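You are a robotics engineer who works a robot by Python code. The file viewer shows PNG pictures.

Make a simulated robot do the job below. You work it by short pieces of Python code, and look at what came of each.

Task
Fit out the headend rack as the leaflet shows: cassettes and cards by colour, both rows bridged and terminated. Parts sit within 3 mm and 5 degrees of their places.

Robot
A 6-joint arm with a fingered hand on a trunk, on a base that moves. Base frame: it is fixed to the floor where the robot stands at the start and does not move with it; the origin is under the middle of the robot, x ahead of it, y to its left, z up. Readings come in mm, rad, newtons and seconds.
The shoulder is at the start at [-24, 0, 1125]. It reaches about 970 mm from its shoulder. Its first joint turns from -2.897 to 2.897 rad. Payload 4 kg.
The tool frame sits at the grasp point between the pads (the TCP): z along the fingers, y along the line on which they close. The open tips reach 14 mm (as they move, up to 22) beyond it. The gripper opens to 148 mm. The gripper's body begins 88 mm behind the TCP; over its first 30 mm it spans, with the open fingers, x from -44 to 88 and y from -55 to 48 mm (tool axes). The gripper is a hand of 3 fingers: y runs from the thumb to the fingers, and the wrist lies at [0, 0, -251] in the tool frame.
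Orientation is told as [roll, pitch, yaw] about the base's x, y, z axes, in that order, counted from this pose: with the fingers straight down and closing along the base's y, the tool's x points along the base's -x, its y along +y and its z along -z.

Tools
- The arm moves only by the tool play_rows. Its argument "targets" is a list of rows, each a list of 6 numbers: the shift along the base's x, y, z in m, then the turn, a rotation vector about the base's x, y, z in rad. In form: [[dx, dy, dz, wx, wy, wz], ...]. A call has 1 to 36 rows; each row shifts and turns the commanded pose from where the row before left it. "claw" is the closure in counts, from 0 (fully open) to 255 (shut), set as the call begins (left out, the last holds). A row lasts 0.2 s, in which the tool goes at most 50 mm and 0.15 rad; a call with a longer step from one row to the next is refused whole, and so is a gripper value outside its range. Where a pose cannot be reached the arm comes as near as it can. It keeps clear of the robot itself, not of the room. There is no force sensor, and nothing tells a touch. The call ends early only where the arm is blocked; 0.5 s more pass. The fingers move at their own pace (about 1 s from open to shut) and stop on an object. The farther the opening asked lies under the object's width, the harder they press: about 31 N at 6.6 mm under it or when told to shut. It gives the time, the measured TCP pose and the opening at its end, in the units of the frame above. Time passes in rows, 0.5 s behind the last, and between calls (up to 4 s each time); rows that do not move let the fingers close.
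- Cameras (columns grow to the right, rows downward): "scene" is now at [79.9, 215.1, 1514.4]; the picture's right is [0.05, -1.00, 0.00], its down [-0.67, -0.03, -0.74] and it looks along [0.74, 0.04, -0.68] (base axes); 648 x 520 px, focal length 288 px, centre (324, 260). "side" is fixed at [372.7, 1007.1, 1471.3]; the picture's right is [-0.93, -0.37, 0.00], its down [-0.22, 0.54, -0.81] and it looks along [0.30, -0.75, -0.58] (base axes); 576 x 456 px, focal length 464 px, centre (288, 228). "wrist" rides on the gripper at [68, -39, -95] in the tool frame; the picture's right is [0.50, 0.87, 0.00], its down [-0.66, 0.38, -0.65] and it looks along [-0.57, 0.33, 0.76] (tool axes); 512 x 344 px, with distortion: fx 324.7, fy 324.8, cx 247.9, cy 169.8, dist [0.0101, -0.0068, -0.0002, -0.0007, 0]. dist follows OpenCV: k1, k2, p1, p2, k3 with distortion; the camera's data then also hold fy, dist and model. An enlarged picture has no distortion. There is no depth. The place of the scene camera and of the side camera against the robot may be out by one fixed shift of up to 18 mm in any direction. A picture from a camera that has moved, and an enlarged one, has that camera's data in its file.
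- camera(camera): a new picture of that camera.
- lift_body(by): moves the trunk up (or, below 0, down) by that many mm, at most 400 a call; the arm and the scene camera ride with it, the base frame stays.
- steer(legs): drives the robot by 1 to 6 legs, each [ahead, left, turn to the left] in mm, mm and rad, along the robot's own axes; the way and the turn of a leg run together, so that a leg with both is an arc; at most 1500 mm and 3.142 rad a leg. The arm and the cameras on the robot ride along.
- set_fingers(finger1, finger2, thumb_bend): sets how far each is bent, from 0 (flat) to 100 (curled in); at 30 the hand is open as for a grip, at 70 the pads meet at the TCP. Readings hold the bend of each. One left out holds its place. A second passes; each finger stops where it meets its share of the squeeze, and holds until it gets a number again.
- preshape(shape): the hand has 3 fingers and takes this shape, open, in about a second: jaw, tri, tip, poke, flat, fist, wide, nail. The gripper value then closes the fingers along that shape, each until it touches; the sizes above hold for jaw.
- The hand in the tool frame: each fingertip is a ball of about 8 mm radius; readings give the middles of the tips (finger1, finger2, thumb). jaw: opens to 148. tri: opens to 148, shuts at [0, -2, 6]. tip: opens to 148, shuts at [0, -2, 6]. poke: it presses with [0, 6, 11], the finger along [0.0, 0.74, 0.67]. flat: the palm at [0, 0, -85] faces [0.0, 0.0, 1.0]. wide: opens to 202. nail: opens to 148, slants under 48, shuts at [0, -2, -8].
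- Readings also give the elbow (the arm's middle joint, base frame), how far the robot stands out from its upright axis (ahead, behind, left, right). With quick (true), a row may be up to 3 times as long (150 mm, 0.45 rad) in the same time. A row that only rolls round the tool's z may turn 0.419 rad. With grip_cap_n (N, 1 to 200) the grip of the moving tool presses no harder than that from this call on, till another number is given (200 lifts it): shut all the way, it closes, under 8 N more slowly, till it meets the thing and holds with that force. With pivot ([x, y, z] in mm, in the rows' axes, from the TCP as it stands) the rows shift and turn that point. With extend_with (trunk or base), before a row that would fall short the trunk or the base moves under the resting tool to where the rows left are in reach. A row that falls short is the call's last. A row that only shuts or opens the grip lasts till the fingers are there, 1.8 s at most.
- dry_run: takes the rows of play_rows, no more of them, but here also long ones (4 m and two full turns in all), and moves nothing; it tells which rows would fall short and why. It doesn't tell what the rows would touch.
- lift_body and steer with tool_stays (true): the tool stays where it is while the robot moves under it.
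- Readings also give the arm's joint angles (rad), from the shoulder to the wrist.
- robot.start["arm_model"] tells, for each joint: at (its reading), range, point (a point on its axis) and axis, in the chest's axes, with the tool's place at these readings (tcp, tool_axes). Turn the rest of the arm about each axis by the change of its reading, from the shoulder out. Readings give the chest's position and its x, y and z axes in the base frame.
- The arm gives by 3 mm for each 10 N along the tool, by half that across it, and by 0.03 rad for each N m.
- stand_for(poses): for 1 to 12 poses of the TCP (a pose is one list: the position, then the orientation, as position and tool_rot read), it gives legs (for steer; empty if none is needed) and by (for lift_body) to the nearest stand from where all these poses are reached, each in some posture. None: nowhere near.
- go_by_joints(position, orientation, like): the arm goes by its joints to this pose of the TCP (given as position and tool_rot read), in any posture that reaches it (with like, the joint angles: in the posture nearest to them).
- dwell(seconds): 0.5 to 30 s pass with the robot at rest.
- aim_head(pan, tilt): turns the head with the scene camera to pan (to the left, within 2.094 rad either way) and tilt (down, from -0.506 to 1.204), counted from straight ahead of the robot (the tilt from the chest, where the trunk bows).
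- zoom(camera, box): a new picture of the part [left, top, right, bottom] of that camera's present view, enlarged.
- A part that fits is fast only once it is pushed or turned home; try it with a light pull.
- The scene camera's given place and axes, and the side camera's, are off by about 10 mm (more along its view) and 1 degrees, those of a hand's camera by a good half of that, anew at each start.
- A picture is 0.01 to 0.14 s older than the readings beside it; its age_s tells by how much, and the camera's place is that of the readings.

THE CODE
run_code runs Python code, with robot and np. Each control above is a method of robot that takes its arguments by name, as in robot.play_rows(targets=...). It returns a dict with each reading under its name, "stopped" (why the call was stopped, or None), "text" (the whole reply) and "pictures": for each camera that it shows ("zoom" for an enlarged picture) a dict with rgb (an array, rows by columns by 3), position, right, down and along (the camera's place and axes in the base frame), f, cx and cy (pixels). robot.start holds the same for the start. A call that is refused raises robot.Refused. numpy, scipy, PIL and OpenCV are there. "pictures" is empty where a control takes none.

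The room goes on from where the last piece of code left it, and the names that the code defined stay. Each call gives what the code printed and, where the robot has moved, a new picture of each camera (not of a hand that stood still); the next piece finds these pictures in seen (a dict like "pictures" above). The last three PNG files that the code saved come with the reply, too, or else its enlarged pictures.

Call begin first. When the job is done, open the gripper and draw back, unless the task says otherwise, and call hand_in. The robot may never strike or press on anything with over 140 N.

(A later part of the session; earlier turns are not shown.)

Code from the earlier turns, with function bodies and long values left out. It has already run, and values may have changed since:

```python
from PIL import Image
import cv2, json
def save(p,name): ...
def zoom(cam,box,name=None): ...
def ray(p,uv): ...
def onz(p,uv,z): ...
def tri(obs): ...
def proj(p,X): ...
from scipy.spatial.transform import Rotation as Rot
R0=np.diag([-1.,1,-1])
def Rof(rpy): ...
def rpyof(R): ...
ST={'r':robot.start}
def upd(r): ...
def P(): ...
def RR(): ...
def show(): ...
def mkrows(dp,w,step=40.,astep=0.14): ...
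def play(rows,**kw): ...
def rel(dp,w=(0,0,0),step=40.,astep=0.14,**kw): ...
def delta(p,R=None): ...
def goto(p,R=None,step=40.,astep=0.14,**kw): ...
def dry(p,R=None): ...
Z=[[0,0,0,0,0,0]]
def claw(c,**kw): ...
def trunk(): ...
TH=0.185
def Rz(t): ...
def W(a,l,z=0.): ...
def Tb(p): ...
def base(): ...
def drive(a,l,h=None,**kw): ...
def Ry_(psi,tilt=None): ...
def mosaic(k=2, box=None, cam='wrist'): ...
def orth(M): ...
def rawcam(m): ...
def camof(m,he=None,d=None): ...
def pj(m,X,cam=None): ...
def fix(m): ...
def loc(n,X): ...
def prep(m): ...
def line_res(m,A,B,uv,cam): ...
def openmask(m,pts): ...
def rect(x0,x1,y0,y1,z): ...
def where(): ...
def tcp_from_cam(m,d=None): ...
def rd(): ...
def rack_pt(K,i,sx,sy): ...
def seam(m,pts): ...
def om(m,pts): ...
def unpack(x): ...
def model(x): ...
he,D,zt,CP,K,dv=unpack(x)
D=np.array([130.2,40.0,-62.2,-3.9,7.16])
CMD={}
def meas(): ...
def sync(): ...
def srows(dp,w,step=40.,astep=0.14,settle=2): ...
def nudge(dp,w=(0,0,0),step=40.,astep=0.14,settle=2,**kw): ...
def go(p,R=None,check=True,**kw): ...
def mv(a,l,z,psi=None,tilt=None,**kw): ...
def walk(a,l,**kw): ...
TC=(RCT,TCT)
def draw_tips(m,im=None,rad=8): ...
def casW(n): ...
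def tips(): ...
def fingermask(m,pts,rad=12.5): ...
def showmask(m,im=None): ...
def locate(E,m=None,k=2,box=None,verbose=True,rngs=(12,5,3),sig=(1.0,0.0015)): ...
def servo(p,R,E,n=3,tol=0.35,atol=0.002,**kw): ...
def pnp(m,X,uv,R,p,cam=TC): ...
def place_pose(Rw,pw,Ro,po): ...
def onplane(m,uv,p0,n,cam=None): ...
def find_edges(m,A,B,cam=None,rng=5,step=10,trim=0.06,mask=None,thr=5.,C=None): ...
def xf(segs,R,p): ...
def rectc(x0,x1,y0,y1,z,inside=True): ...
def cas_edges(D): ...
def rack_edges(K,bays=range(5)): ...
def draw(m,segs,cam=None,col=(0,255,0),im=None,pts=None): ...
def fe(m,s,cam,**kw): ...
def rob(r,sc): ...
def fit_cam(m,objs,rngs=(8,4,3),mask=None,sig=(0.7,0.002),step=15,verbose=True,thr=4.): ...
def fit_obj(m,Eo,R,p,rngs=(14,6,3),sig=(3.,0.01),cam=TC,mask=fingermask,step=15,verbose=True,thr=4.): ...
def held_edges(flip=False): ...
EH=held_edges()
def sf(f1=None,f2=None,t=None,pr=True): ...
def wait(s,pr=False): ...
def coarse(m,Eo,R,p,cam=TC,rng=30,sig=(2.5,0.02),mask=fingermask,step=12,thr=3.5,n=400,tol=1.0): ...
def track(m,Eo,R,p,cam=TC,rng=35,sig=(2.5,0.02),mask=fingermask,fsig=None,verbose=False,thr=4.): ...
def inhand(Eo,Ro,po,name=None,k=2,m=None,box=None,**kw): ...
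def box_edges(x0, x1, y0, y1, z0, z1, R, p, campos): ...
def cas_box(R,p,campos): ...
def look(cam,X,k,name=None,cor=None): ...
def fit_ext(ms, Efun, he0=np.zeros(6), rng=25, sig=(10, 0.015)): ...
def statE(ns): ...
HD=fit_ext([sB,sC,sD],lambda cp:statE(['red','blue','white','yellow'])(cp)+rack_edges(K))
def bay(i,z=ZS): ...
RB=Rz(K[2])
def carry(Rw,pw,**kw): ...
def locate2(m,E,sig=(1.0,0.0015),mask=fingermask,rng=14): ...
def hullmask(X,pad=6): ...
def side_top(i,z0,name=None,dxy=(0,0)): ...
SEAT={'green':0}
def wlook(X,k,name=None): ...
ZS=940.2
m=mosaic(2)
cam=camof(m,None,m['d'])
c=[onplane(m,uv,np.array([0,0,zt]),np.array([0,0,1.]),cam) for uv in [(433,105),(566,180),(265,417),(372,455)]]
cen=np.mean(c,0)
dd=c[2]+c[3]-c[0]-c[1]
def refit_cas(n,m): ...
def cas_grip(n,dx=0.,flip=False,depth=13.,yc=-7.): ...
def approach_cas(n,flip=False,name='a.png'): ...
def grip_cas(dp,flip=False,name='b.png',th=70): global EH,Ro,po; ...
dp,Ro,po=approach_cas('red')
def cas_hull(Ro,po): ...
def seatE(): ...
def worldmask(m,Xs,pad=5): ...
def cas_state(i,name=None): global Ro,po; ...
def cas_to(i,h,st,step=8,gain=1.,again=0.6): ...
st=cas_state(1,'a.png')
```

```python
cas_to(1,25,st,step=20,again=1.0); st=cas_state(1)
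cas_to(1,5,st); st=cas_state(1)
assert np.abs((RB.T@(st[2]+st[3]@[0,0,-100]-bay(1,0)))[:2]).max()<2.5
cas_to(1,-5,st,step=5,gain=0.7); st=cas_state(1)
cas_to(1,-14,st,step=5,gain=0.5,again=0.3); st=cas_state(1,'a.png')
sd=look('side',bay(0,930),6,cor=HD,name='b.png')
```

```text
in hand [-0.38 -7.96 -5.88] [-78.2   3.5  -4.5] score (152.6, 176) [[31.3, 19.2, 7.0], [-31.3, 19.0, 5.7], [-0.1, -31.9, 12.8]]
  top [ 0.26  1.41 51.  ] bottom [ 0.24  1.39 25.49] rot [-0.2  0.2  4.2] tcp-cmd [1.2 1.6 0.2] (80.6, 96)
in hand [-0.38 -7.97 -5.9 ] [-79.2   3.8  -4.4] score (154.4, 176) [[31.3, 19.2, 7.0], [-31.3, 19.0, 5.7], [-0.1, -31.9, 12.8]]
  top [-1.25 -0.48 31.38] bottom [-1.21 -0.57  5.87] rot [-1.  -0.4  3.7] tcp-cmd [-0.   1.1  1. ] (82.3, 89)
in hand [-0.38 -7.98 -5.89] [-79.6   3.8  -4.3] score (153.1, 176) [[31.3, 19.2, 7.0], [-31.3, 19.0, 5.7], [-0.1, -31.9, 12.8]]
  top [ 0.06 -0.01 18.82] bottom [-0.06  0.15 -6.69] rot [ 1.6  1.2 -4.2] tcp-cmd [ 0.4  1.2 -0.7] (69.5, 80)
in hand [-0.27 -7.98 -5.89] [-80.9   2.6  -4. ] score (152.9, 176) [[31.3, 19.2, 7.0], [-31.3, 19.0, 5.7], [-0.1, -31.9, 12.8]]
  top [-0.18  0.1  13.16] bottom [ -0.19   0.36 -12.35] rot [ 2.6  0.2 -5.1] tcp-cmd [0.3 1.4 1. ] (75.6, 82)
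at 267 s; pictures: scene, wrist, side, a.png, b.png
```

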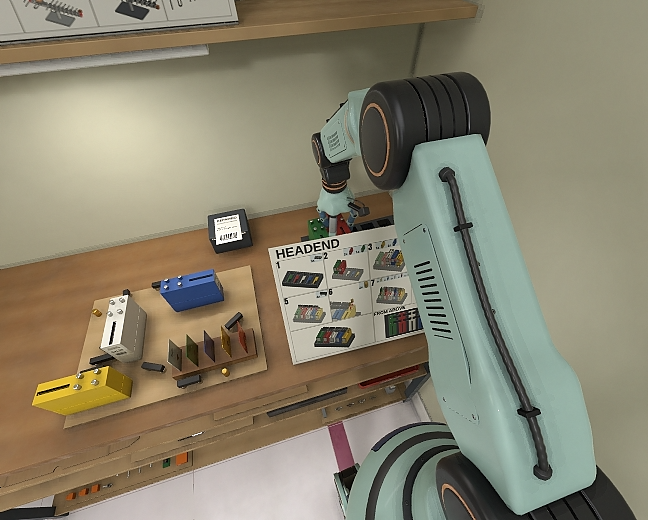

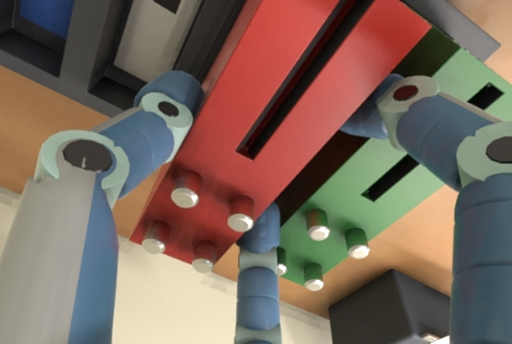

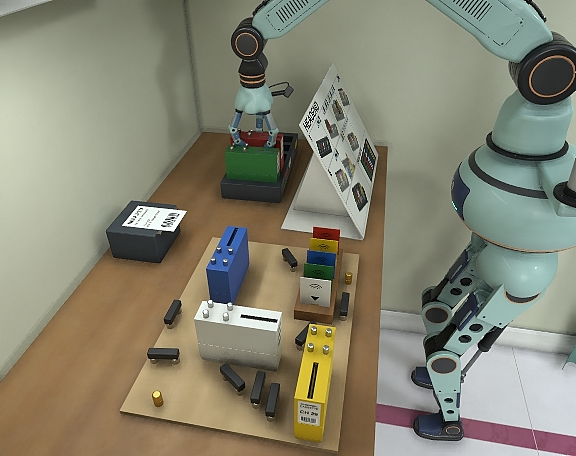

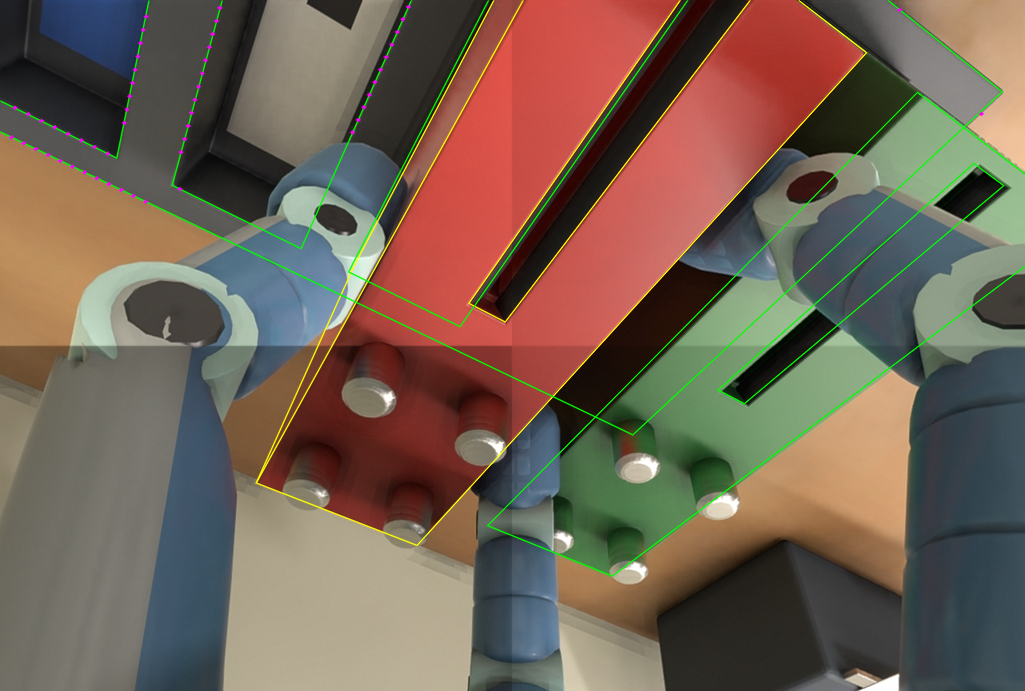

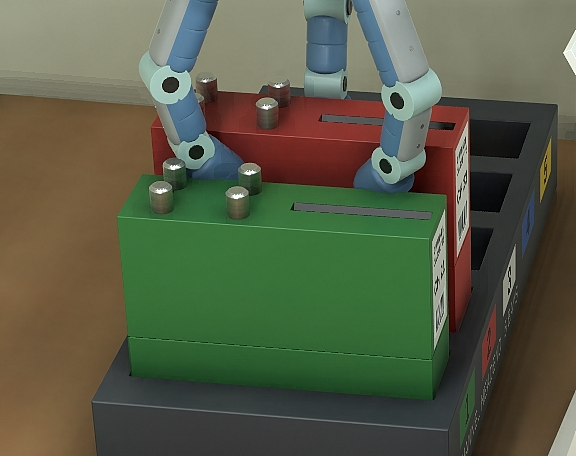

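```python
nudge([0,0,-3],step=3,settle=2)
sf(t=59); wait(0.5); sf(t=57); wait(0.5); sf(53,53,52)
Ro,po,m=inhand(cas_edges(D),Ro,po+[0,0,8],rng=40,sig=([1,1.5,6],0.01))
nudge([0,0,35],step=10)
def cas_fit(i,z0=None,name=None,m=None,zs=1.5):
    m=mosaic(2) if m is None else m
    others=[j for j in SEAT.values() if j!=i]
    hs=worldmask(m,[cas_hull(RB,bay(j,ZS)) for j in others+[i]])
    E1=rack_edges(K,[j for j in range(5) if j not in others+[i]]);E2=sum([xf(cas_edges(D),RB,bay(j,ZS)) for j in others],[])
    pt,Rt=locate2(m,E1+E2)
    R,p=track(m,cas_edges(D),RB,bay(i,ZS if z0 is None else z0),camof(m,None,m['d']),rng=20,sig=([0.7,0.7,zs],[0.003,0.006,0.003]))
    print('cassette',i,(RB.T@(p-bay(i,ZS))).round(2),(Rot.from_matrix(RB.T@R).as_rotvec()*1000).round(1),m['score'])
    if name: Image.fromarray(draw(m,xf(cas_edges(D),R,p)+E1+E2,camof(m,None,m['d']))).save(name)
    return pt,Rt,p
RH=Rof([0,0,K[2]])
go(bay(1,ZS+45),RH,settle=3)
pt,Rt,p=cas_fit(1,name='a.png',zs=4)
claw(250); play(Z*5); print(tips(),ST['r']['shape'])
sd=look('side',bay(0,930),6,cor=HD,name='b.png')
```

```text
sf None None 59 [[32.6, 18.8, 5.7], [-29.0, 20.3, 5.8], [0.1, -42.4, 11.7]] [54.0, 55.0, 58.0] 55.1
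sf None None 57 [[32.8, 19.3, 5.8], [-34.1, 17.5, 5.2], [-0.5, -34.0, 5.1]] [54.0, 54.0, 55.0] 47.1
sf 53 53 52 [[34.3, 19.1, 6.2], [-36.5, 18.4, 3.7], [0.3, -39.8, 5.1]] [53.0, 52.0, 52.0] 53.4
in hand [-1.07 -9.87  3.88] [-99.6   2.6  -5.8] score (121.6, 137) [[34.3, 19.1, 6.2], [-36.5, 18.4, 3.7], [0.3, -39.8, 5.1]]
cassette 1 [ 1.15  0.53 -1.52] [ 0.2 -6.  -2. ] (99.8, 119)
r1 9.2 r2 9.5 rt 9.2 z [6.7 6.5 5.7] w 2.6 tip
at 279 s; pictures: scene, wrist, side, a.png, b.png
```

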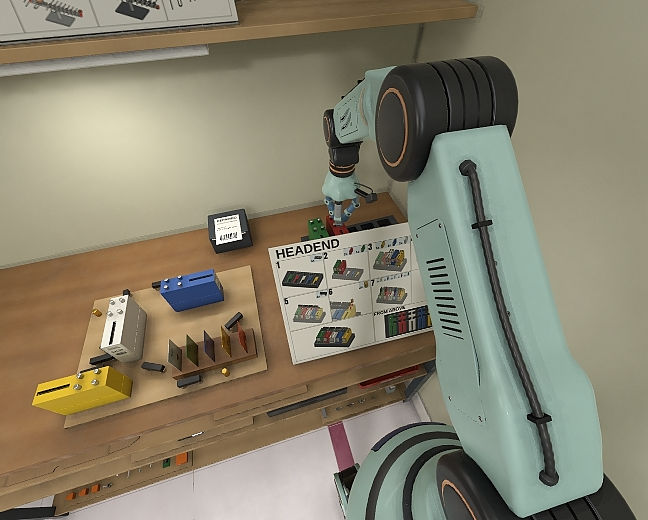

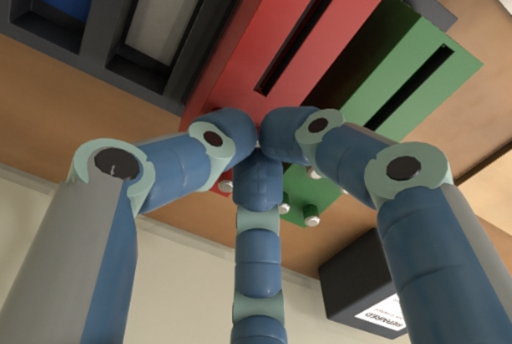

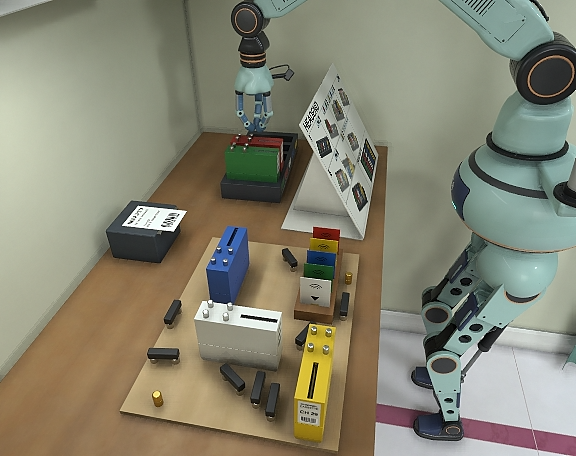

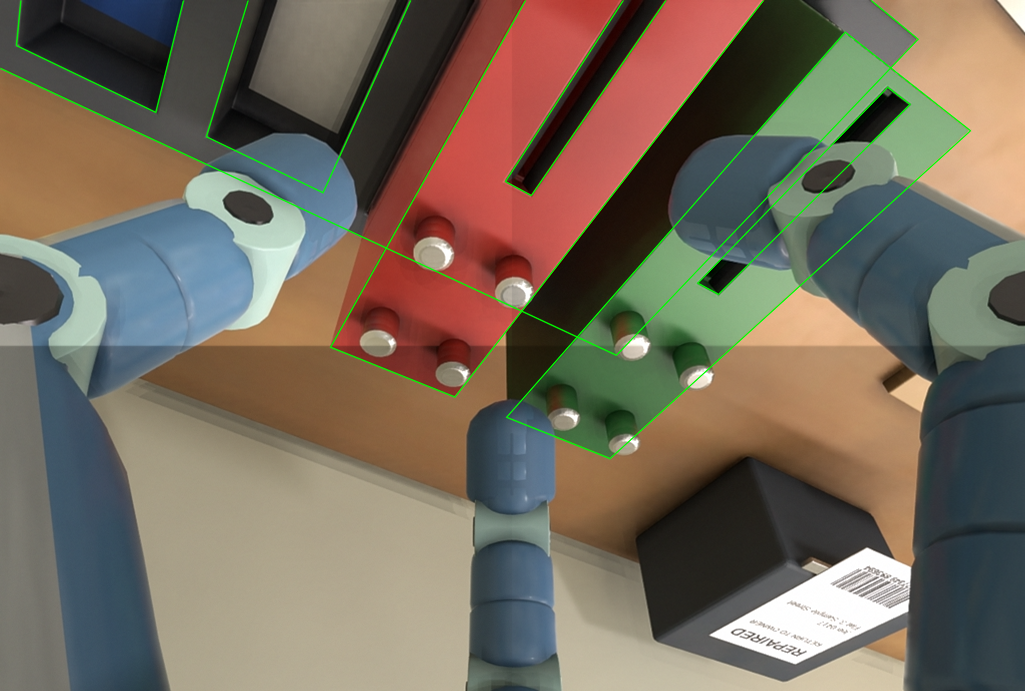

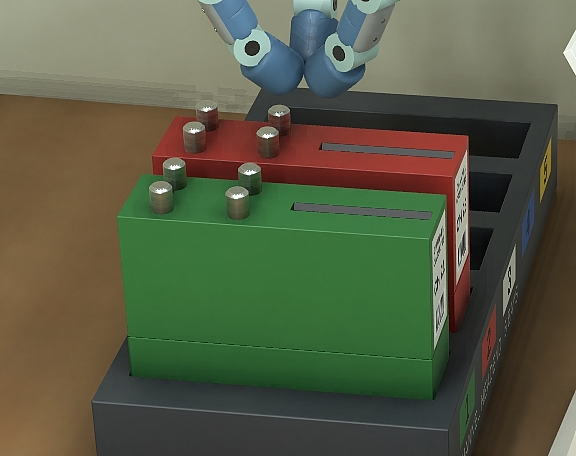

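```python
def press(steps,pr=True,limit=7.5):
    for s in steps:
        nudge([0,0,-s],step=4,settle=2); p,R=meas(); t=np.array(ST['r']['fingertips'])
        g=p[2]-CMD['p'][2]
        if pr: print('cmd z %.1f tcp %.1f give %.1f'%(CMD['p'][2],p[2],g),'tips z',t[:,2],'xy',(RB.T@(p-CMD['p']))[:2].round(1))
        if g>limit: break
    return g
go(bay(1,ZS+20)+RB@[-16,0,0],RH,step=12,settle=3)
z0=look('side',bay(0,930),6,cor=HD)
press([4,3,3,3,3,3,3])
z1=look('side',bay(0,930),6,cor=HD,name='a.png')
go(bay(1,ZS+45)+RB@[-16,0,0],RH,step=10)
z2=look('side',bay(0,930),6,cor=HD,name='b.png')
def shift(a,b,box):
    l,t,r,bb=box; A=cv2.cvtColor(a['rgb'],cv2.COLOR_RGB2GRAY).astype(np.float32)[t:bb,l:r];B=cv2.cvtColor(b['rgb'],cv2.COLOR_RGB2GRAY).astype(np.float32)[t:bb,l:r]
    M=np.eye(2,3,dtype=np.float32); _,M=cv2.findTransformECC(A,B,M,cv2.MOTION_TRANSLATION); return M[:,2].round(2)
for z in (z1,z2): print(shift(z0,z,(175,95,225,155)),shift(z0,z,(440,125,475,270)),'green',shift(z0,z,(140,175,260,230)))
```

```text
cmd z 956.2 tcp 957.7 give 1.5 tips z [6.7 6.5 5.7] xy [1.3 0.9]
cmd z 953.2 tcp 957.4 give 4.2 tips z [7.  6.5 5.7] xy [0.9 0.9]
cmd z 950.2 tcp 957.3 give 7.1 tips z [5.4 6.5 5.7] xy [0.6 0.4]
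cmd z 947.2 tcp 957.2 give 10.0 tips z [5.9 6.5 5.7] xy [0.6 0.6]
[ 1.28 -0.64] [ 1.08 -0.47] green [ 0.01 -0.  ]
[ 1.3  -0.69] [ 1.07 -0.49] green [ 0.03 -0.02]
at 287 s; pictures: scene, wrist, side, a.png, b.png
```

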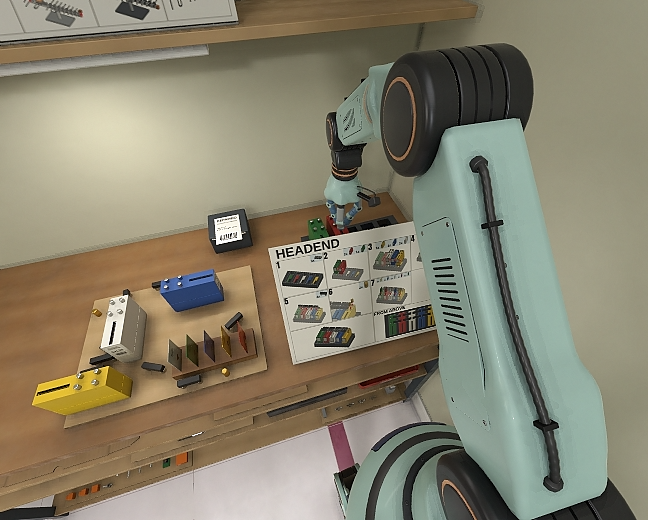

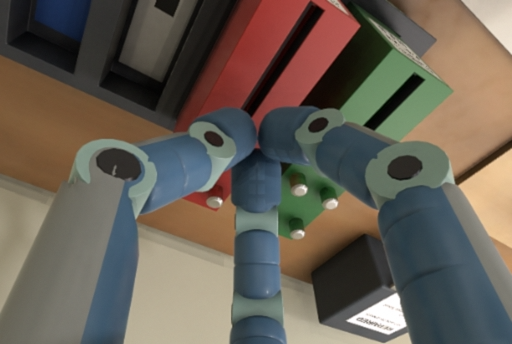

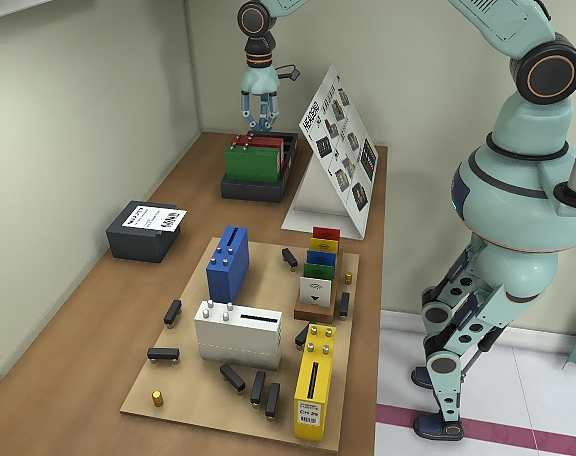

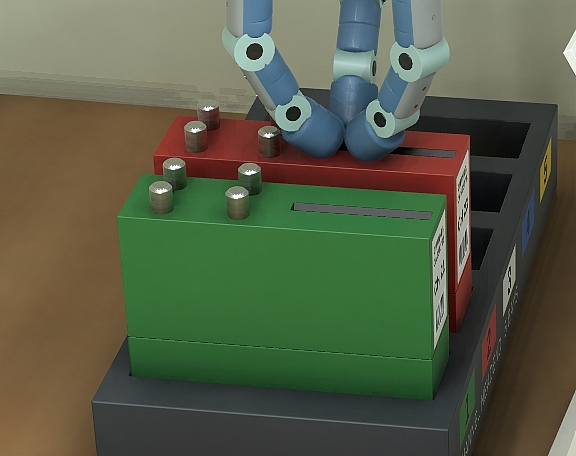

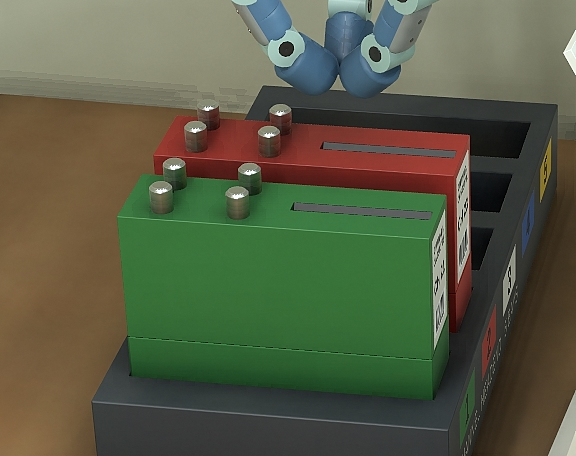

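```python
SEAT['red']=1
def leave_rack(psi=0.0):
    p=Tb(CMD['p']); mv(840,p[1],1010,step=25); mv(835,100,1020,psi); mv(770,200,1040,psi)
leave_rack()
walk(235,40)
sf(49,49,49,pr=False)
pg,Rg=cas_grip('white'); go(pg+[0,0,80],Rg,settle=3); where()
m=mosaic(2); refit_cas('white',m)
Image.fromarray(draw(m,casW('white')+casW('blue'))).save('c.png')
```

```text
base [231.964  36.453] 0.189 t 294.2
T [ 726.6  450.3 1001.4] rpy [-0.002 -0.003  0.001] w 65.4 q [-0.693, 0.864, 0.0, 1.103, -0.051, 1.126, -0.855] t 298.1
white [727.889 441.945 926.308] 0.0011473161559093226 (86.6, 93)
at 298 s; pictures: scene, wrist, side, c.png
```

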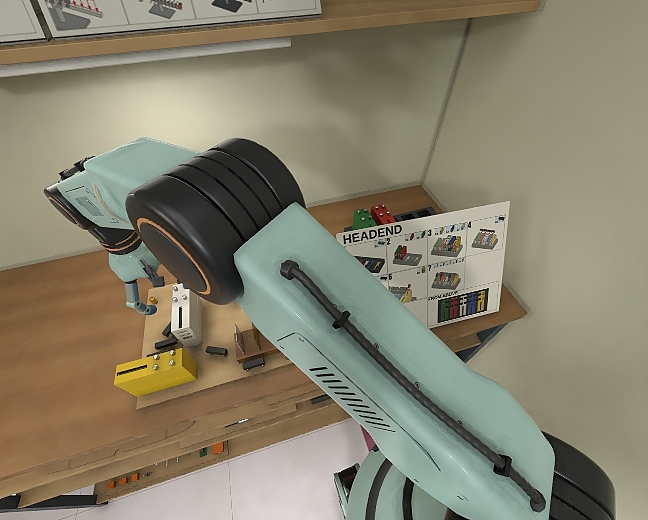

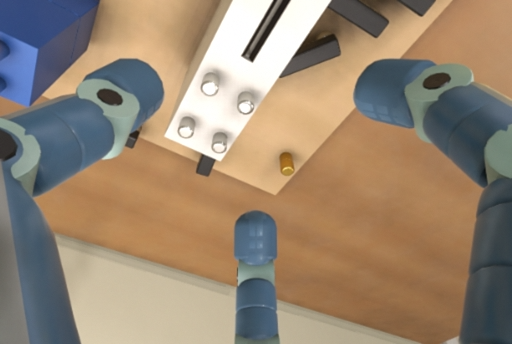

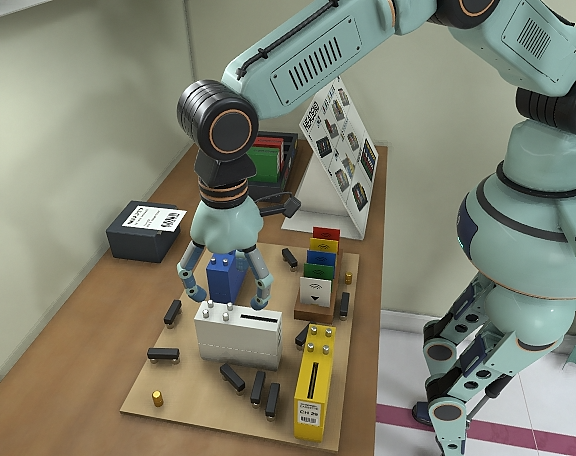

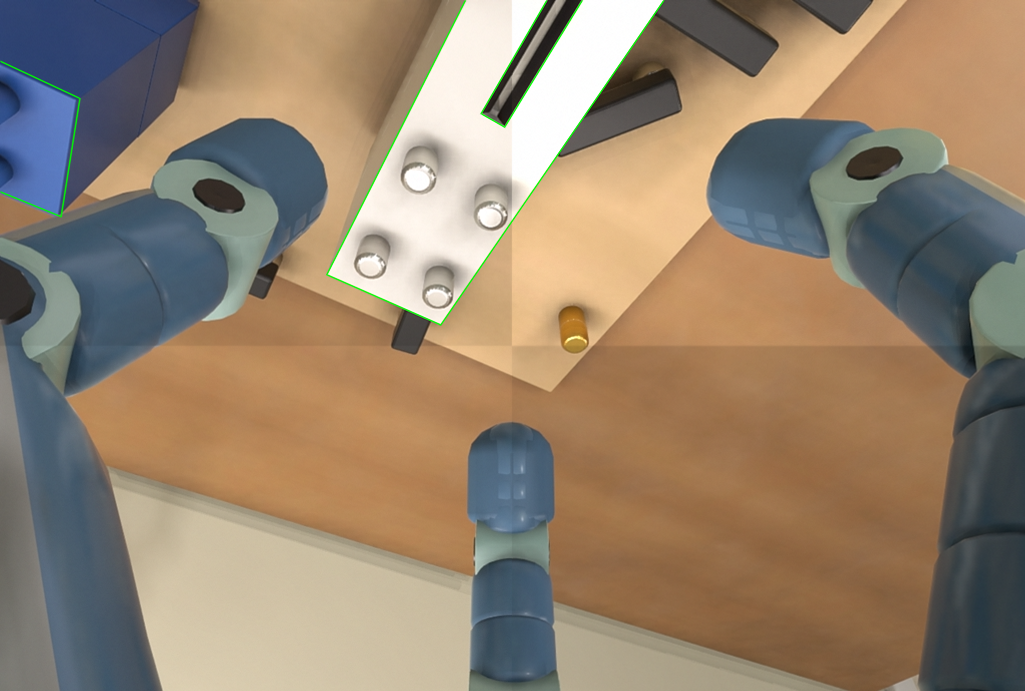

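```python
dp,Ro,po=approach_cas('white')
grip_cas(dp,th=66)
```

```text
moved [-0.416  0.404 -0.002] z 927.3 err [-0.8 -0.2  0.3] [ 1.  3. -2.] (127.4, 132)
moved [-0.821 -0.005  0.001] z 926.8 err [ 0.3 -0.5  0.2] [ 1. -7. -2.] (130.6, 134)
in hand [-0.24 -7.51 -7.59] [ -0.2 -10.9   2.1] score (193.5, 213) [[39.4, 23.1, 6.1], [-39.3, 22.4, 6.3], [-0.1, -47.0, 5.3]]
sf 53.5 53.5 55 [[34.1, 20.4, 5.5], [-35.0, 19.5, 5.6], [-0.1, -36.1, 5.6]] [53.0, 53.0, 55.0] 49.8
sf 54 54 66 [[32.9, 19.9, 5.9], [-31.6, 19.9, 7.3], [0.2, -30.8, 10.3]] [53.0, 54.0, 63.0] 45.7
wait [[32.5, 20.0, 6.1], [-32.5, 20.1, 6.6], [0.2, -30.8, 10.3]] [54.0, 54.0, 63.0] 45.8
in hand [ 0.49 -7.97 -5.59] [-70.7  -6.  -26.7] score (154.0, 175) [[34.0, 17.8, 5.5], [-32.5, 20.1, 6.6], [0.1, -32.5, 10.9]]
in hand [ 0.49 -7.97 -5.58] [-70.6  -6.1 -26.7] score (158.2, 176) [[34.0, 17.8, 5.5], [-32.5, 20.1, 6.6], [0.1, -32.5, 10.9]]
[(0, 26, -0.17), (1, 7, 0.09), (2, 20, -0.15), (3, 3, 0.33), (4, 22, 0.04), (5, 4, 1.02), (6, 26, -0.12), (8, 13, -0.0), (9, 11, 0.02)]
at 310 s; pictures: scene, wrist, side, a.png, b.png
```

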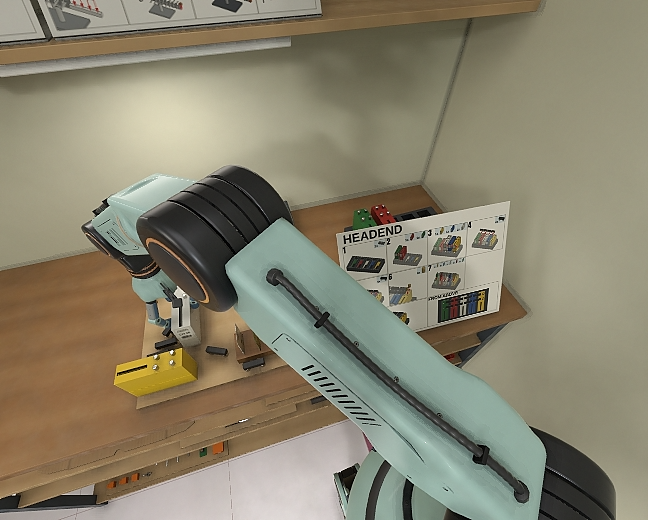

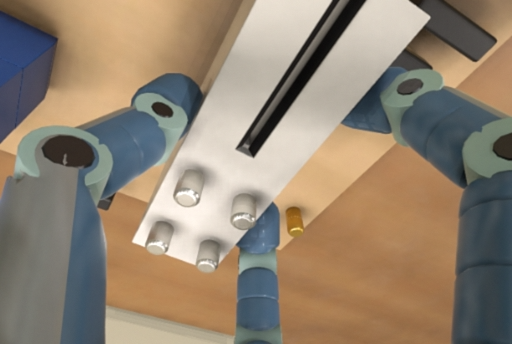

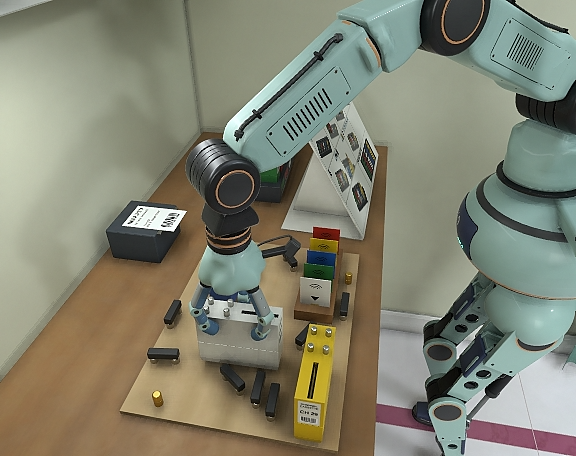

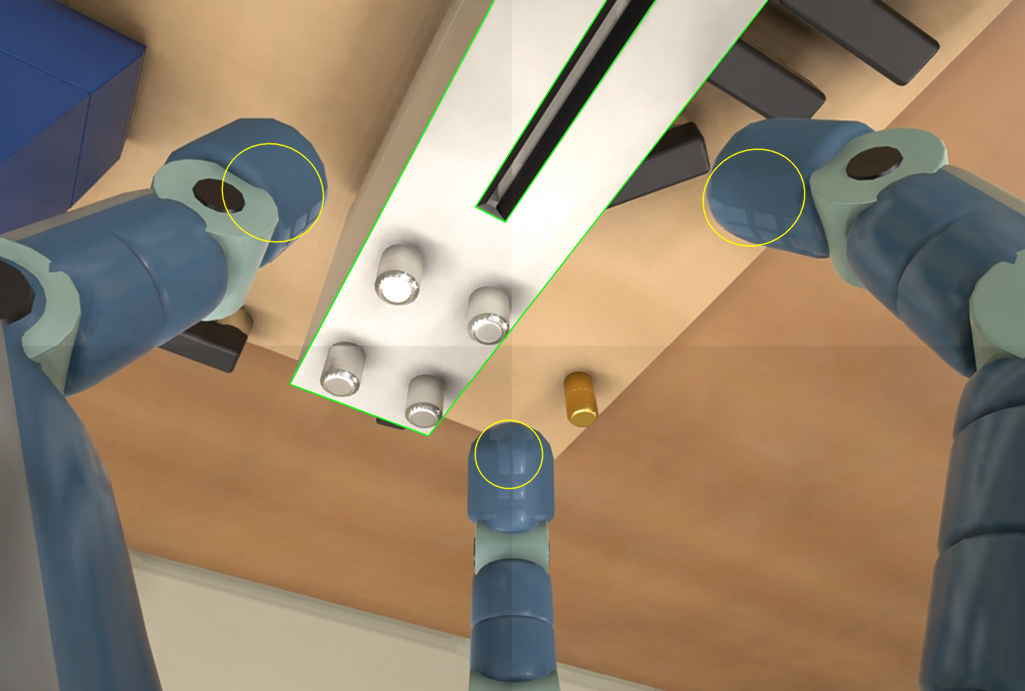

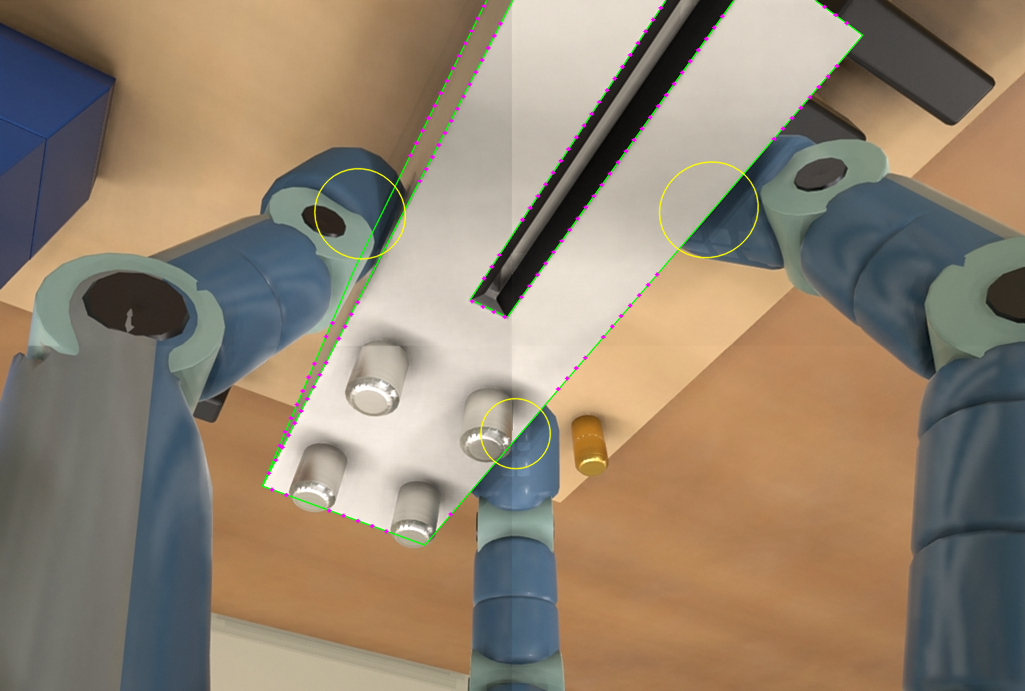

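```python
nudge([0,0,1062-(CMD['p'][2]+6)],step=20)
carry(RB,W(780,220,1062),step=25,astep=0.1)
carry(RB,W(825,100,1062),step=25,astep=0.1)
carry(RB,bay(2,1062),step=25,settle=4)
st=cas_state(2)
def lower_cas(i,st):
    assert np.abs((RB.T@(st[2]+st[3]@[0,0,-100]-bay(i,0)))[:2]).max()<6 and st[4] if len(st)>4 else True
    cas_to(i,25,st,step=20,again=1.0); st=cas_state(i)
    cas_to(i,5,st); st=cas_state(i,'a.png')
    return st
st=lower_cas(2,st)
sd=look('side',bay(1,930),5,cor=HD,name='b.png')
```

```text
in hand [ 0.58 -8.41 -5.24] [-86.2  -8.3 -24.8] score (144.8, 173) [[32.7, 17.8, 4.8], [-30.7, 19.0, 6.4], [0.1, -32.5, 10.9]]
  top [  1.19  -0.86 120.85] bottom [ 1.09  0.74 95.35] rot [16.   1.  -4.1] tcp-cmd [ 1.3 -0.4 -0.6] (82.9, 94)
in hand [ 0.55 -8.42 -5.2 ] [-86.1  -8.4 -24.5] score (143.3, 173) [[32.7, 17.8, 4.8], [-30.7, 19.0, 6.4], [0.1, -32.5, 10.9]]
  top [ 0.23  1.73 49.61] bottom [ 0.58  2.13 24.1 ] rot [ 4.  -3.5  2.1] tcp-cmd [ 1.5  1.4 -1.5] (74.1, 87)
in hand [ 0.57 -8.45 -5.25] [-87.2  -9.9 -24. ] score (140.1, 173) [[32.7, 17.8, 4.8], [-30.7, 19.0, 6.4], [0.1, -32.5, 10.9]]
  top [-1.13 -1.53 32.06] bottom [-1.01 -1.72  6.55] rot [-1.9 -1.2  0.7] tcp-cmd [ 0.5  0.  -0. ] (80.5, 92)
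at 325 s; pictures: scene, wrist, side, a.png, b.png
```

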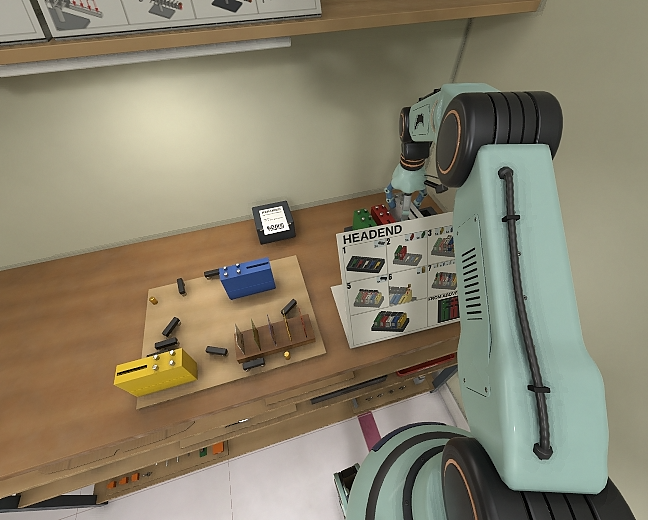

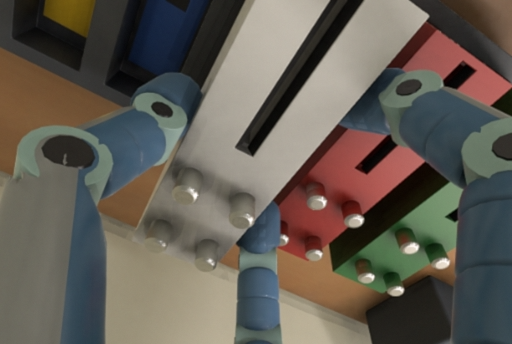

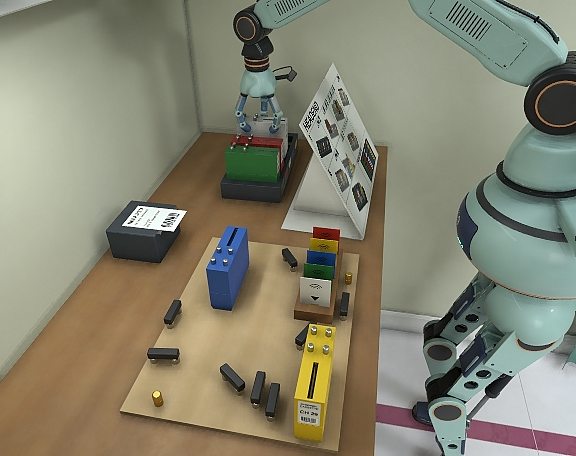

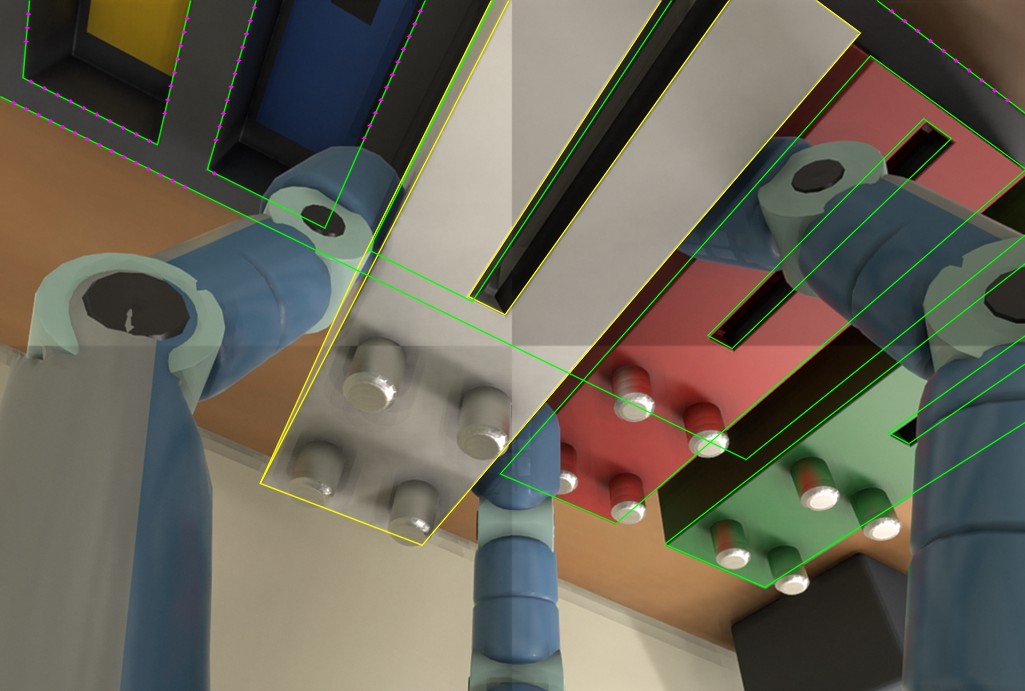

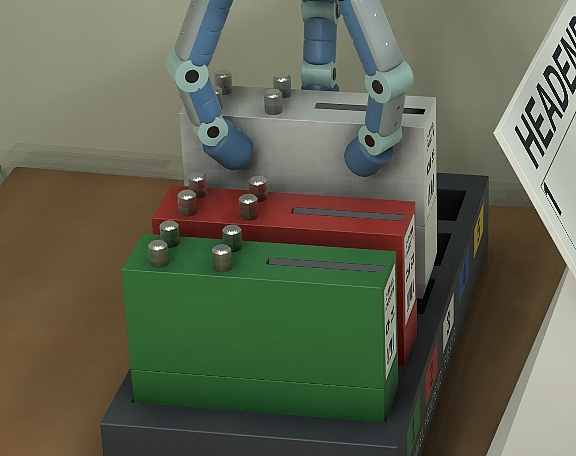

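```python
def finish_cas(i,st,name):
    global Ro,po
    cas_to(i,2,st,step=5,gain=0.7,again=0.5); st=cas_state(i)
    assert np.abs((RB.T@(st[2]+st[3]@[0,0,-100]-bay(i,0)))[:2]).max()<2.0
    cas_to(i,-7,st,step=5,gain=0.5,again=0.3); st=cas_state(i)
    cas_to(i,-16,st,step=5,gain=0.4,again=0.); st=cas_state(i,'a.png')
    assert st[2][2]-ZS<13
    sf(t=57); wait(0.5); sf(53,53,52)
    nudge([0,0,30],step=10)
    R=Rof([0,0,K[2]+(0 if (Ro@R0)[0,0]>0 else np.pi)])
    go(bay(i,ZS+45),R,settle=3)
    pt,Rt,p=cas_fit(i,zs=4); assert abs(p[2]-ZS)<3.5
    claw(250); play(Z*5)
    go(bay(i,ZS+22)+RB@[-16,0,0],R,step=12,settle=3)
    z0=look('side',bay(i,940),6,cor=HD)
    press([4,3,3,3,3,3],limit=7)
    go(bay(i,ZS+45)+RB@[-16,0,0],R,step=10)
    z2=look('side',bay(i,940),6,cor=HD,name='b.png')
    u,v=pj(z0,bay(i,ZS+4)+RB@[48,0,0],camof(z0,HD))[0].astype(int)
    print('shift px',shift(z0,z2,(u-30,v-30,u+25,v+22)))
    SEAT[name]=i
finish_cas(2,st,'white')
```

```text
in hand [ 0.57 -8.45 -5.24] [-87.3  -9.8 -23.9] score (138.6, 171) [[32.7, 17.8, 4.8], [-30.7, 19.0, 6.4], [0.1, -32.5, 10.9]]
  top [ 0.31  0.15 27.11] bottom [0.34 0.02 1.59] rot [-1.3 -0.3  0.6] tcp-cmd [ 1.2  0.6 -0.4] (76.5, 90)
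in hand [ 0.56 -8.45 -5.23] [-87.7  -9.7 -23.9] score (140.2, 173) [[32.7, 17.8, 4.8], [-30.7, 19.0, 6.4], [0.1, -32.5, 10.9]]
  top [ 0.51 -0.12 19.56] bottom [ 0.66 -0.24 -5.96] rot [-1.2 -1.6  1.2] tcp-cmd [1.5 0.3 0.6] (70.6, 81)
in hand [ 0.59 -8.51 -5.15] [-91.3 -10.1 -21.9] score (149.8, 174) [[32.7, 17.8, 4.8], [-30.7, 19.0, 6.4], [0.1, -32.5, 10.9]]
  top [ 0.16 -0.22  9.53] bottom [  0.32  -0.09 -15.99] rot [ 1.3 -1.6 -1.4] tcp-cmd [1.5 0.2 0.7] (69.1, 80)
sf None None 57 [[33.9, 18.3, 4.9], [-28.0, 19.0, 3.9], [0.2, -45.5, 10.0]] [54.0, 57.0, 56.0] 58.0
sf 53 53 52 [[30.4, 16.6, 6.5], [-36.4, 17.9, 7.6], [0.2, -41.3, 5.6]] [55.0, 52.0, 52.0] 50.8
cassette 2 [ 0.68  0.77 -1.3 ] [ 1.1 -4.9  2. ] (107.0, 117)
cmd z 958.2 tcp 959.7 give 1.5 tips z [5.1 5.7 5.9] xy [0.3 0.1]
cmd z 955.2 tcp 956.6 give 1.4 tips z [5.1 5.7 5.9] xy [ 0.6 -0.1]
cmd z 952.2 tcp 956.7 give 4.5 tips z [5.1 5.5 5.9] xy [ 0.6 -0.3]
cmd z 949.2 tcp 957.1 give 7.9 tips z [5.8 5.5 5.9] xy [ 1.  -0.6]
shift px [ 0.68 -1.03]
at 345 s; pictures: scene, wrist, side, a.png, b.png
```

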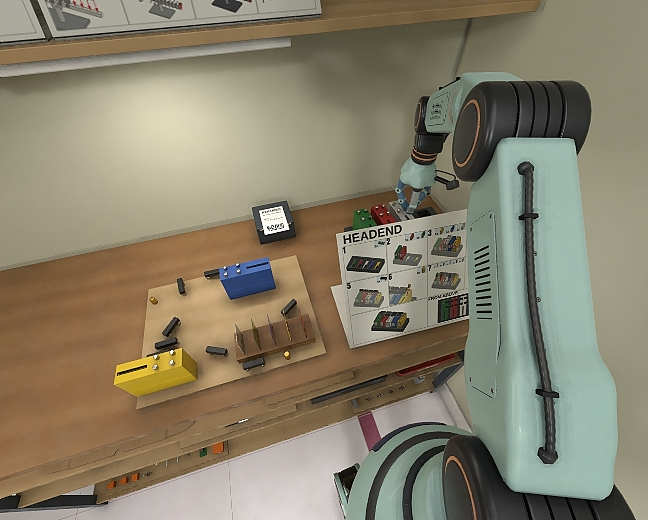

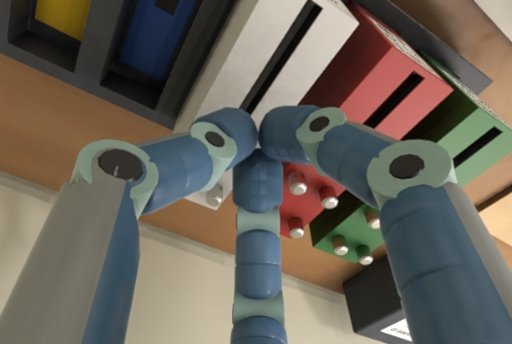

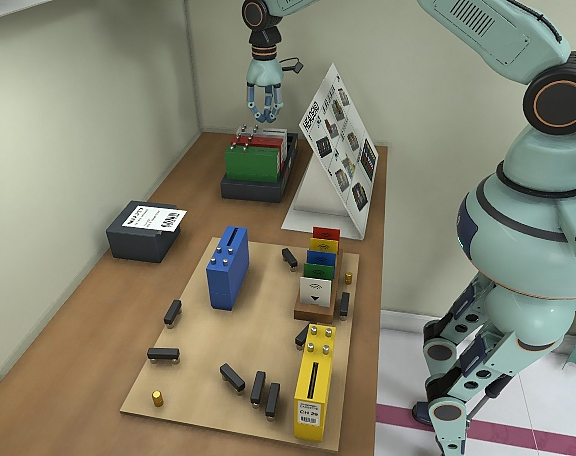

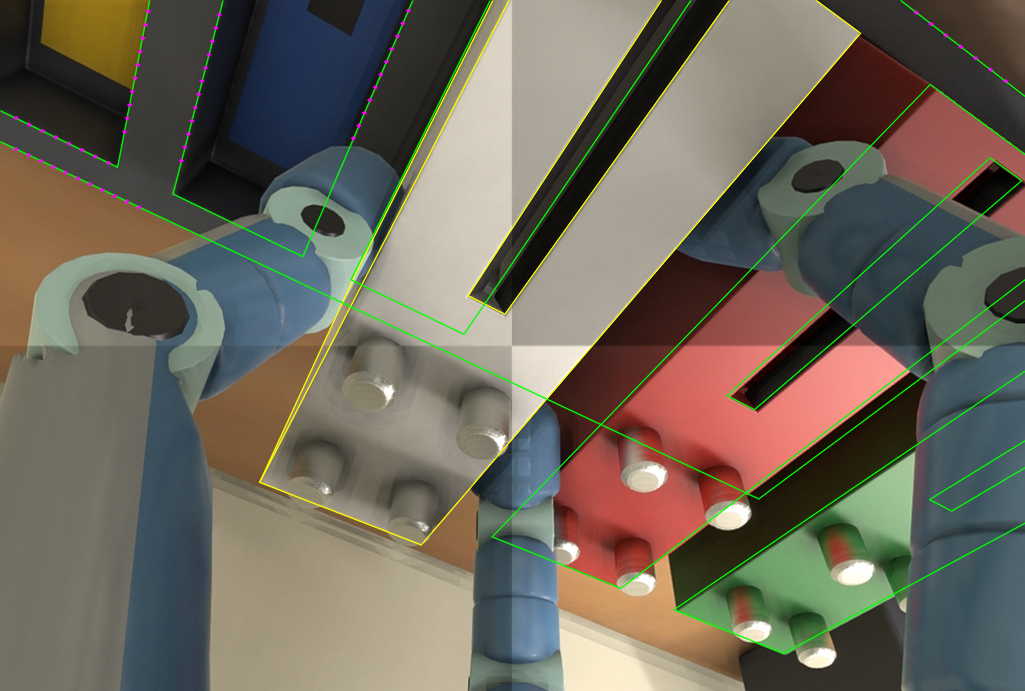

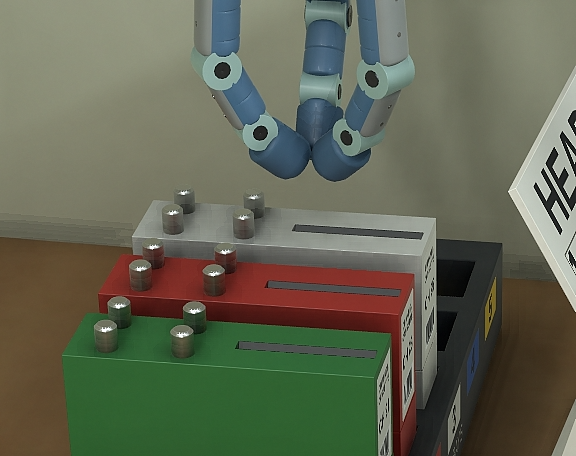

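```python
leave_rack(); mv(770,300,1040,0.7)
walk(235,-50)
sf(49,49,49,pr=False)
pg,Rg=cas_grip('blue'); go(pg+[0,0,80],Rg,settle=3); where()
m=mosaic(2); refit_cas('blue',m); assert m['score'][0]>0.6*m['score'][1]
dp,Ro,po=approach_cas('blue')
grip_cas(dp,th=66)
```

```text
base [233.873 -49.566] 0.185 t 354.8
T [785.5 281.6 999.7] rpy [-0.004  0.005  1.577] w 65.5 q [-0.543, 0.859, 0.0, 1.108, -0.044, 1.117, -2.581] t 359.4
blue [792.921 281.712 926.25 ] 1.5806728404170738 (85.7, 96)
moved [-0.284  0.141 -0.002] z 926.9 err [-0.1  1.3 -1.8] [-2.  4. -3.] (122.3, 131)
moved [-0.583  1.382 -0.002] z 925.9 err [ 0.3 -0.6 -0.1] [-2. -6. -3.] (123.2, 133)
in hand [ 0.03 -6.6  -8.94] [ 7.6 -2.9  4.9] score (179.0, 217) [[40.0, 22.6, 6.6], [-40.9, 22.8, 6.0], [0.4, -47.2, 6.0]]
sf 53.5 53.5 55 [[32.7, 19.0, 5.4], [-34.6, 20.0, 5.6], [0.2, -36.3, 5.9]] [54.0, 53.0, 55.0] 49.1
sf 54 54 66 [[33.7, 20.4, 6.4], [-32.6, 18.9, 6.2], [0.1, -31.2, 12.0]] [54.0, 54.0, 64.0] 46.1
wait [[32.7, 18.7, 7.4], [-32.6, 18.9, 6.2], [0.1, -31.2, 12.0]] [53.0, 54.0, 64.0] 46.2
in hand [ 0.31 -8.07 -6.19] [-56.1  -1.1  -9.3] score (146.6, 179) [[32.6, 17.9, 6.2], [-31.9, 19.4, 5.9], [0.3, -33.3, 11.8]]
in hand [ 0.33 -8.08 -6.19] [-56.1  -1.6  -9. ] score (144.4, 178) [[32.6, 17.9, 6.2], [-31.9, 19.4, 5.9], [0.3, -33.3, 11.8]]
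[(0, 25, -0.36), (1, 7, 0.08), (2, 20, -0.02), (3, 4, 0.07), (4, 22, 1.08), (5, 4, 2.66), (6, 27, 0.04), (8, 12, 0.03), (9, 12, 0.29)]
at 372 s; pictures: scene, wrist, side, a.png, b.png
```

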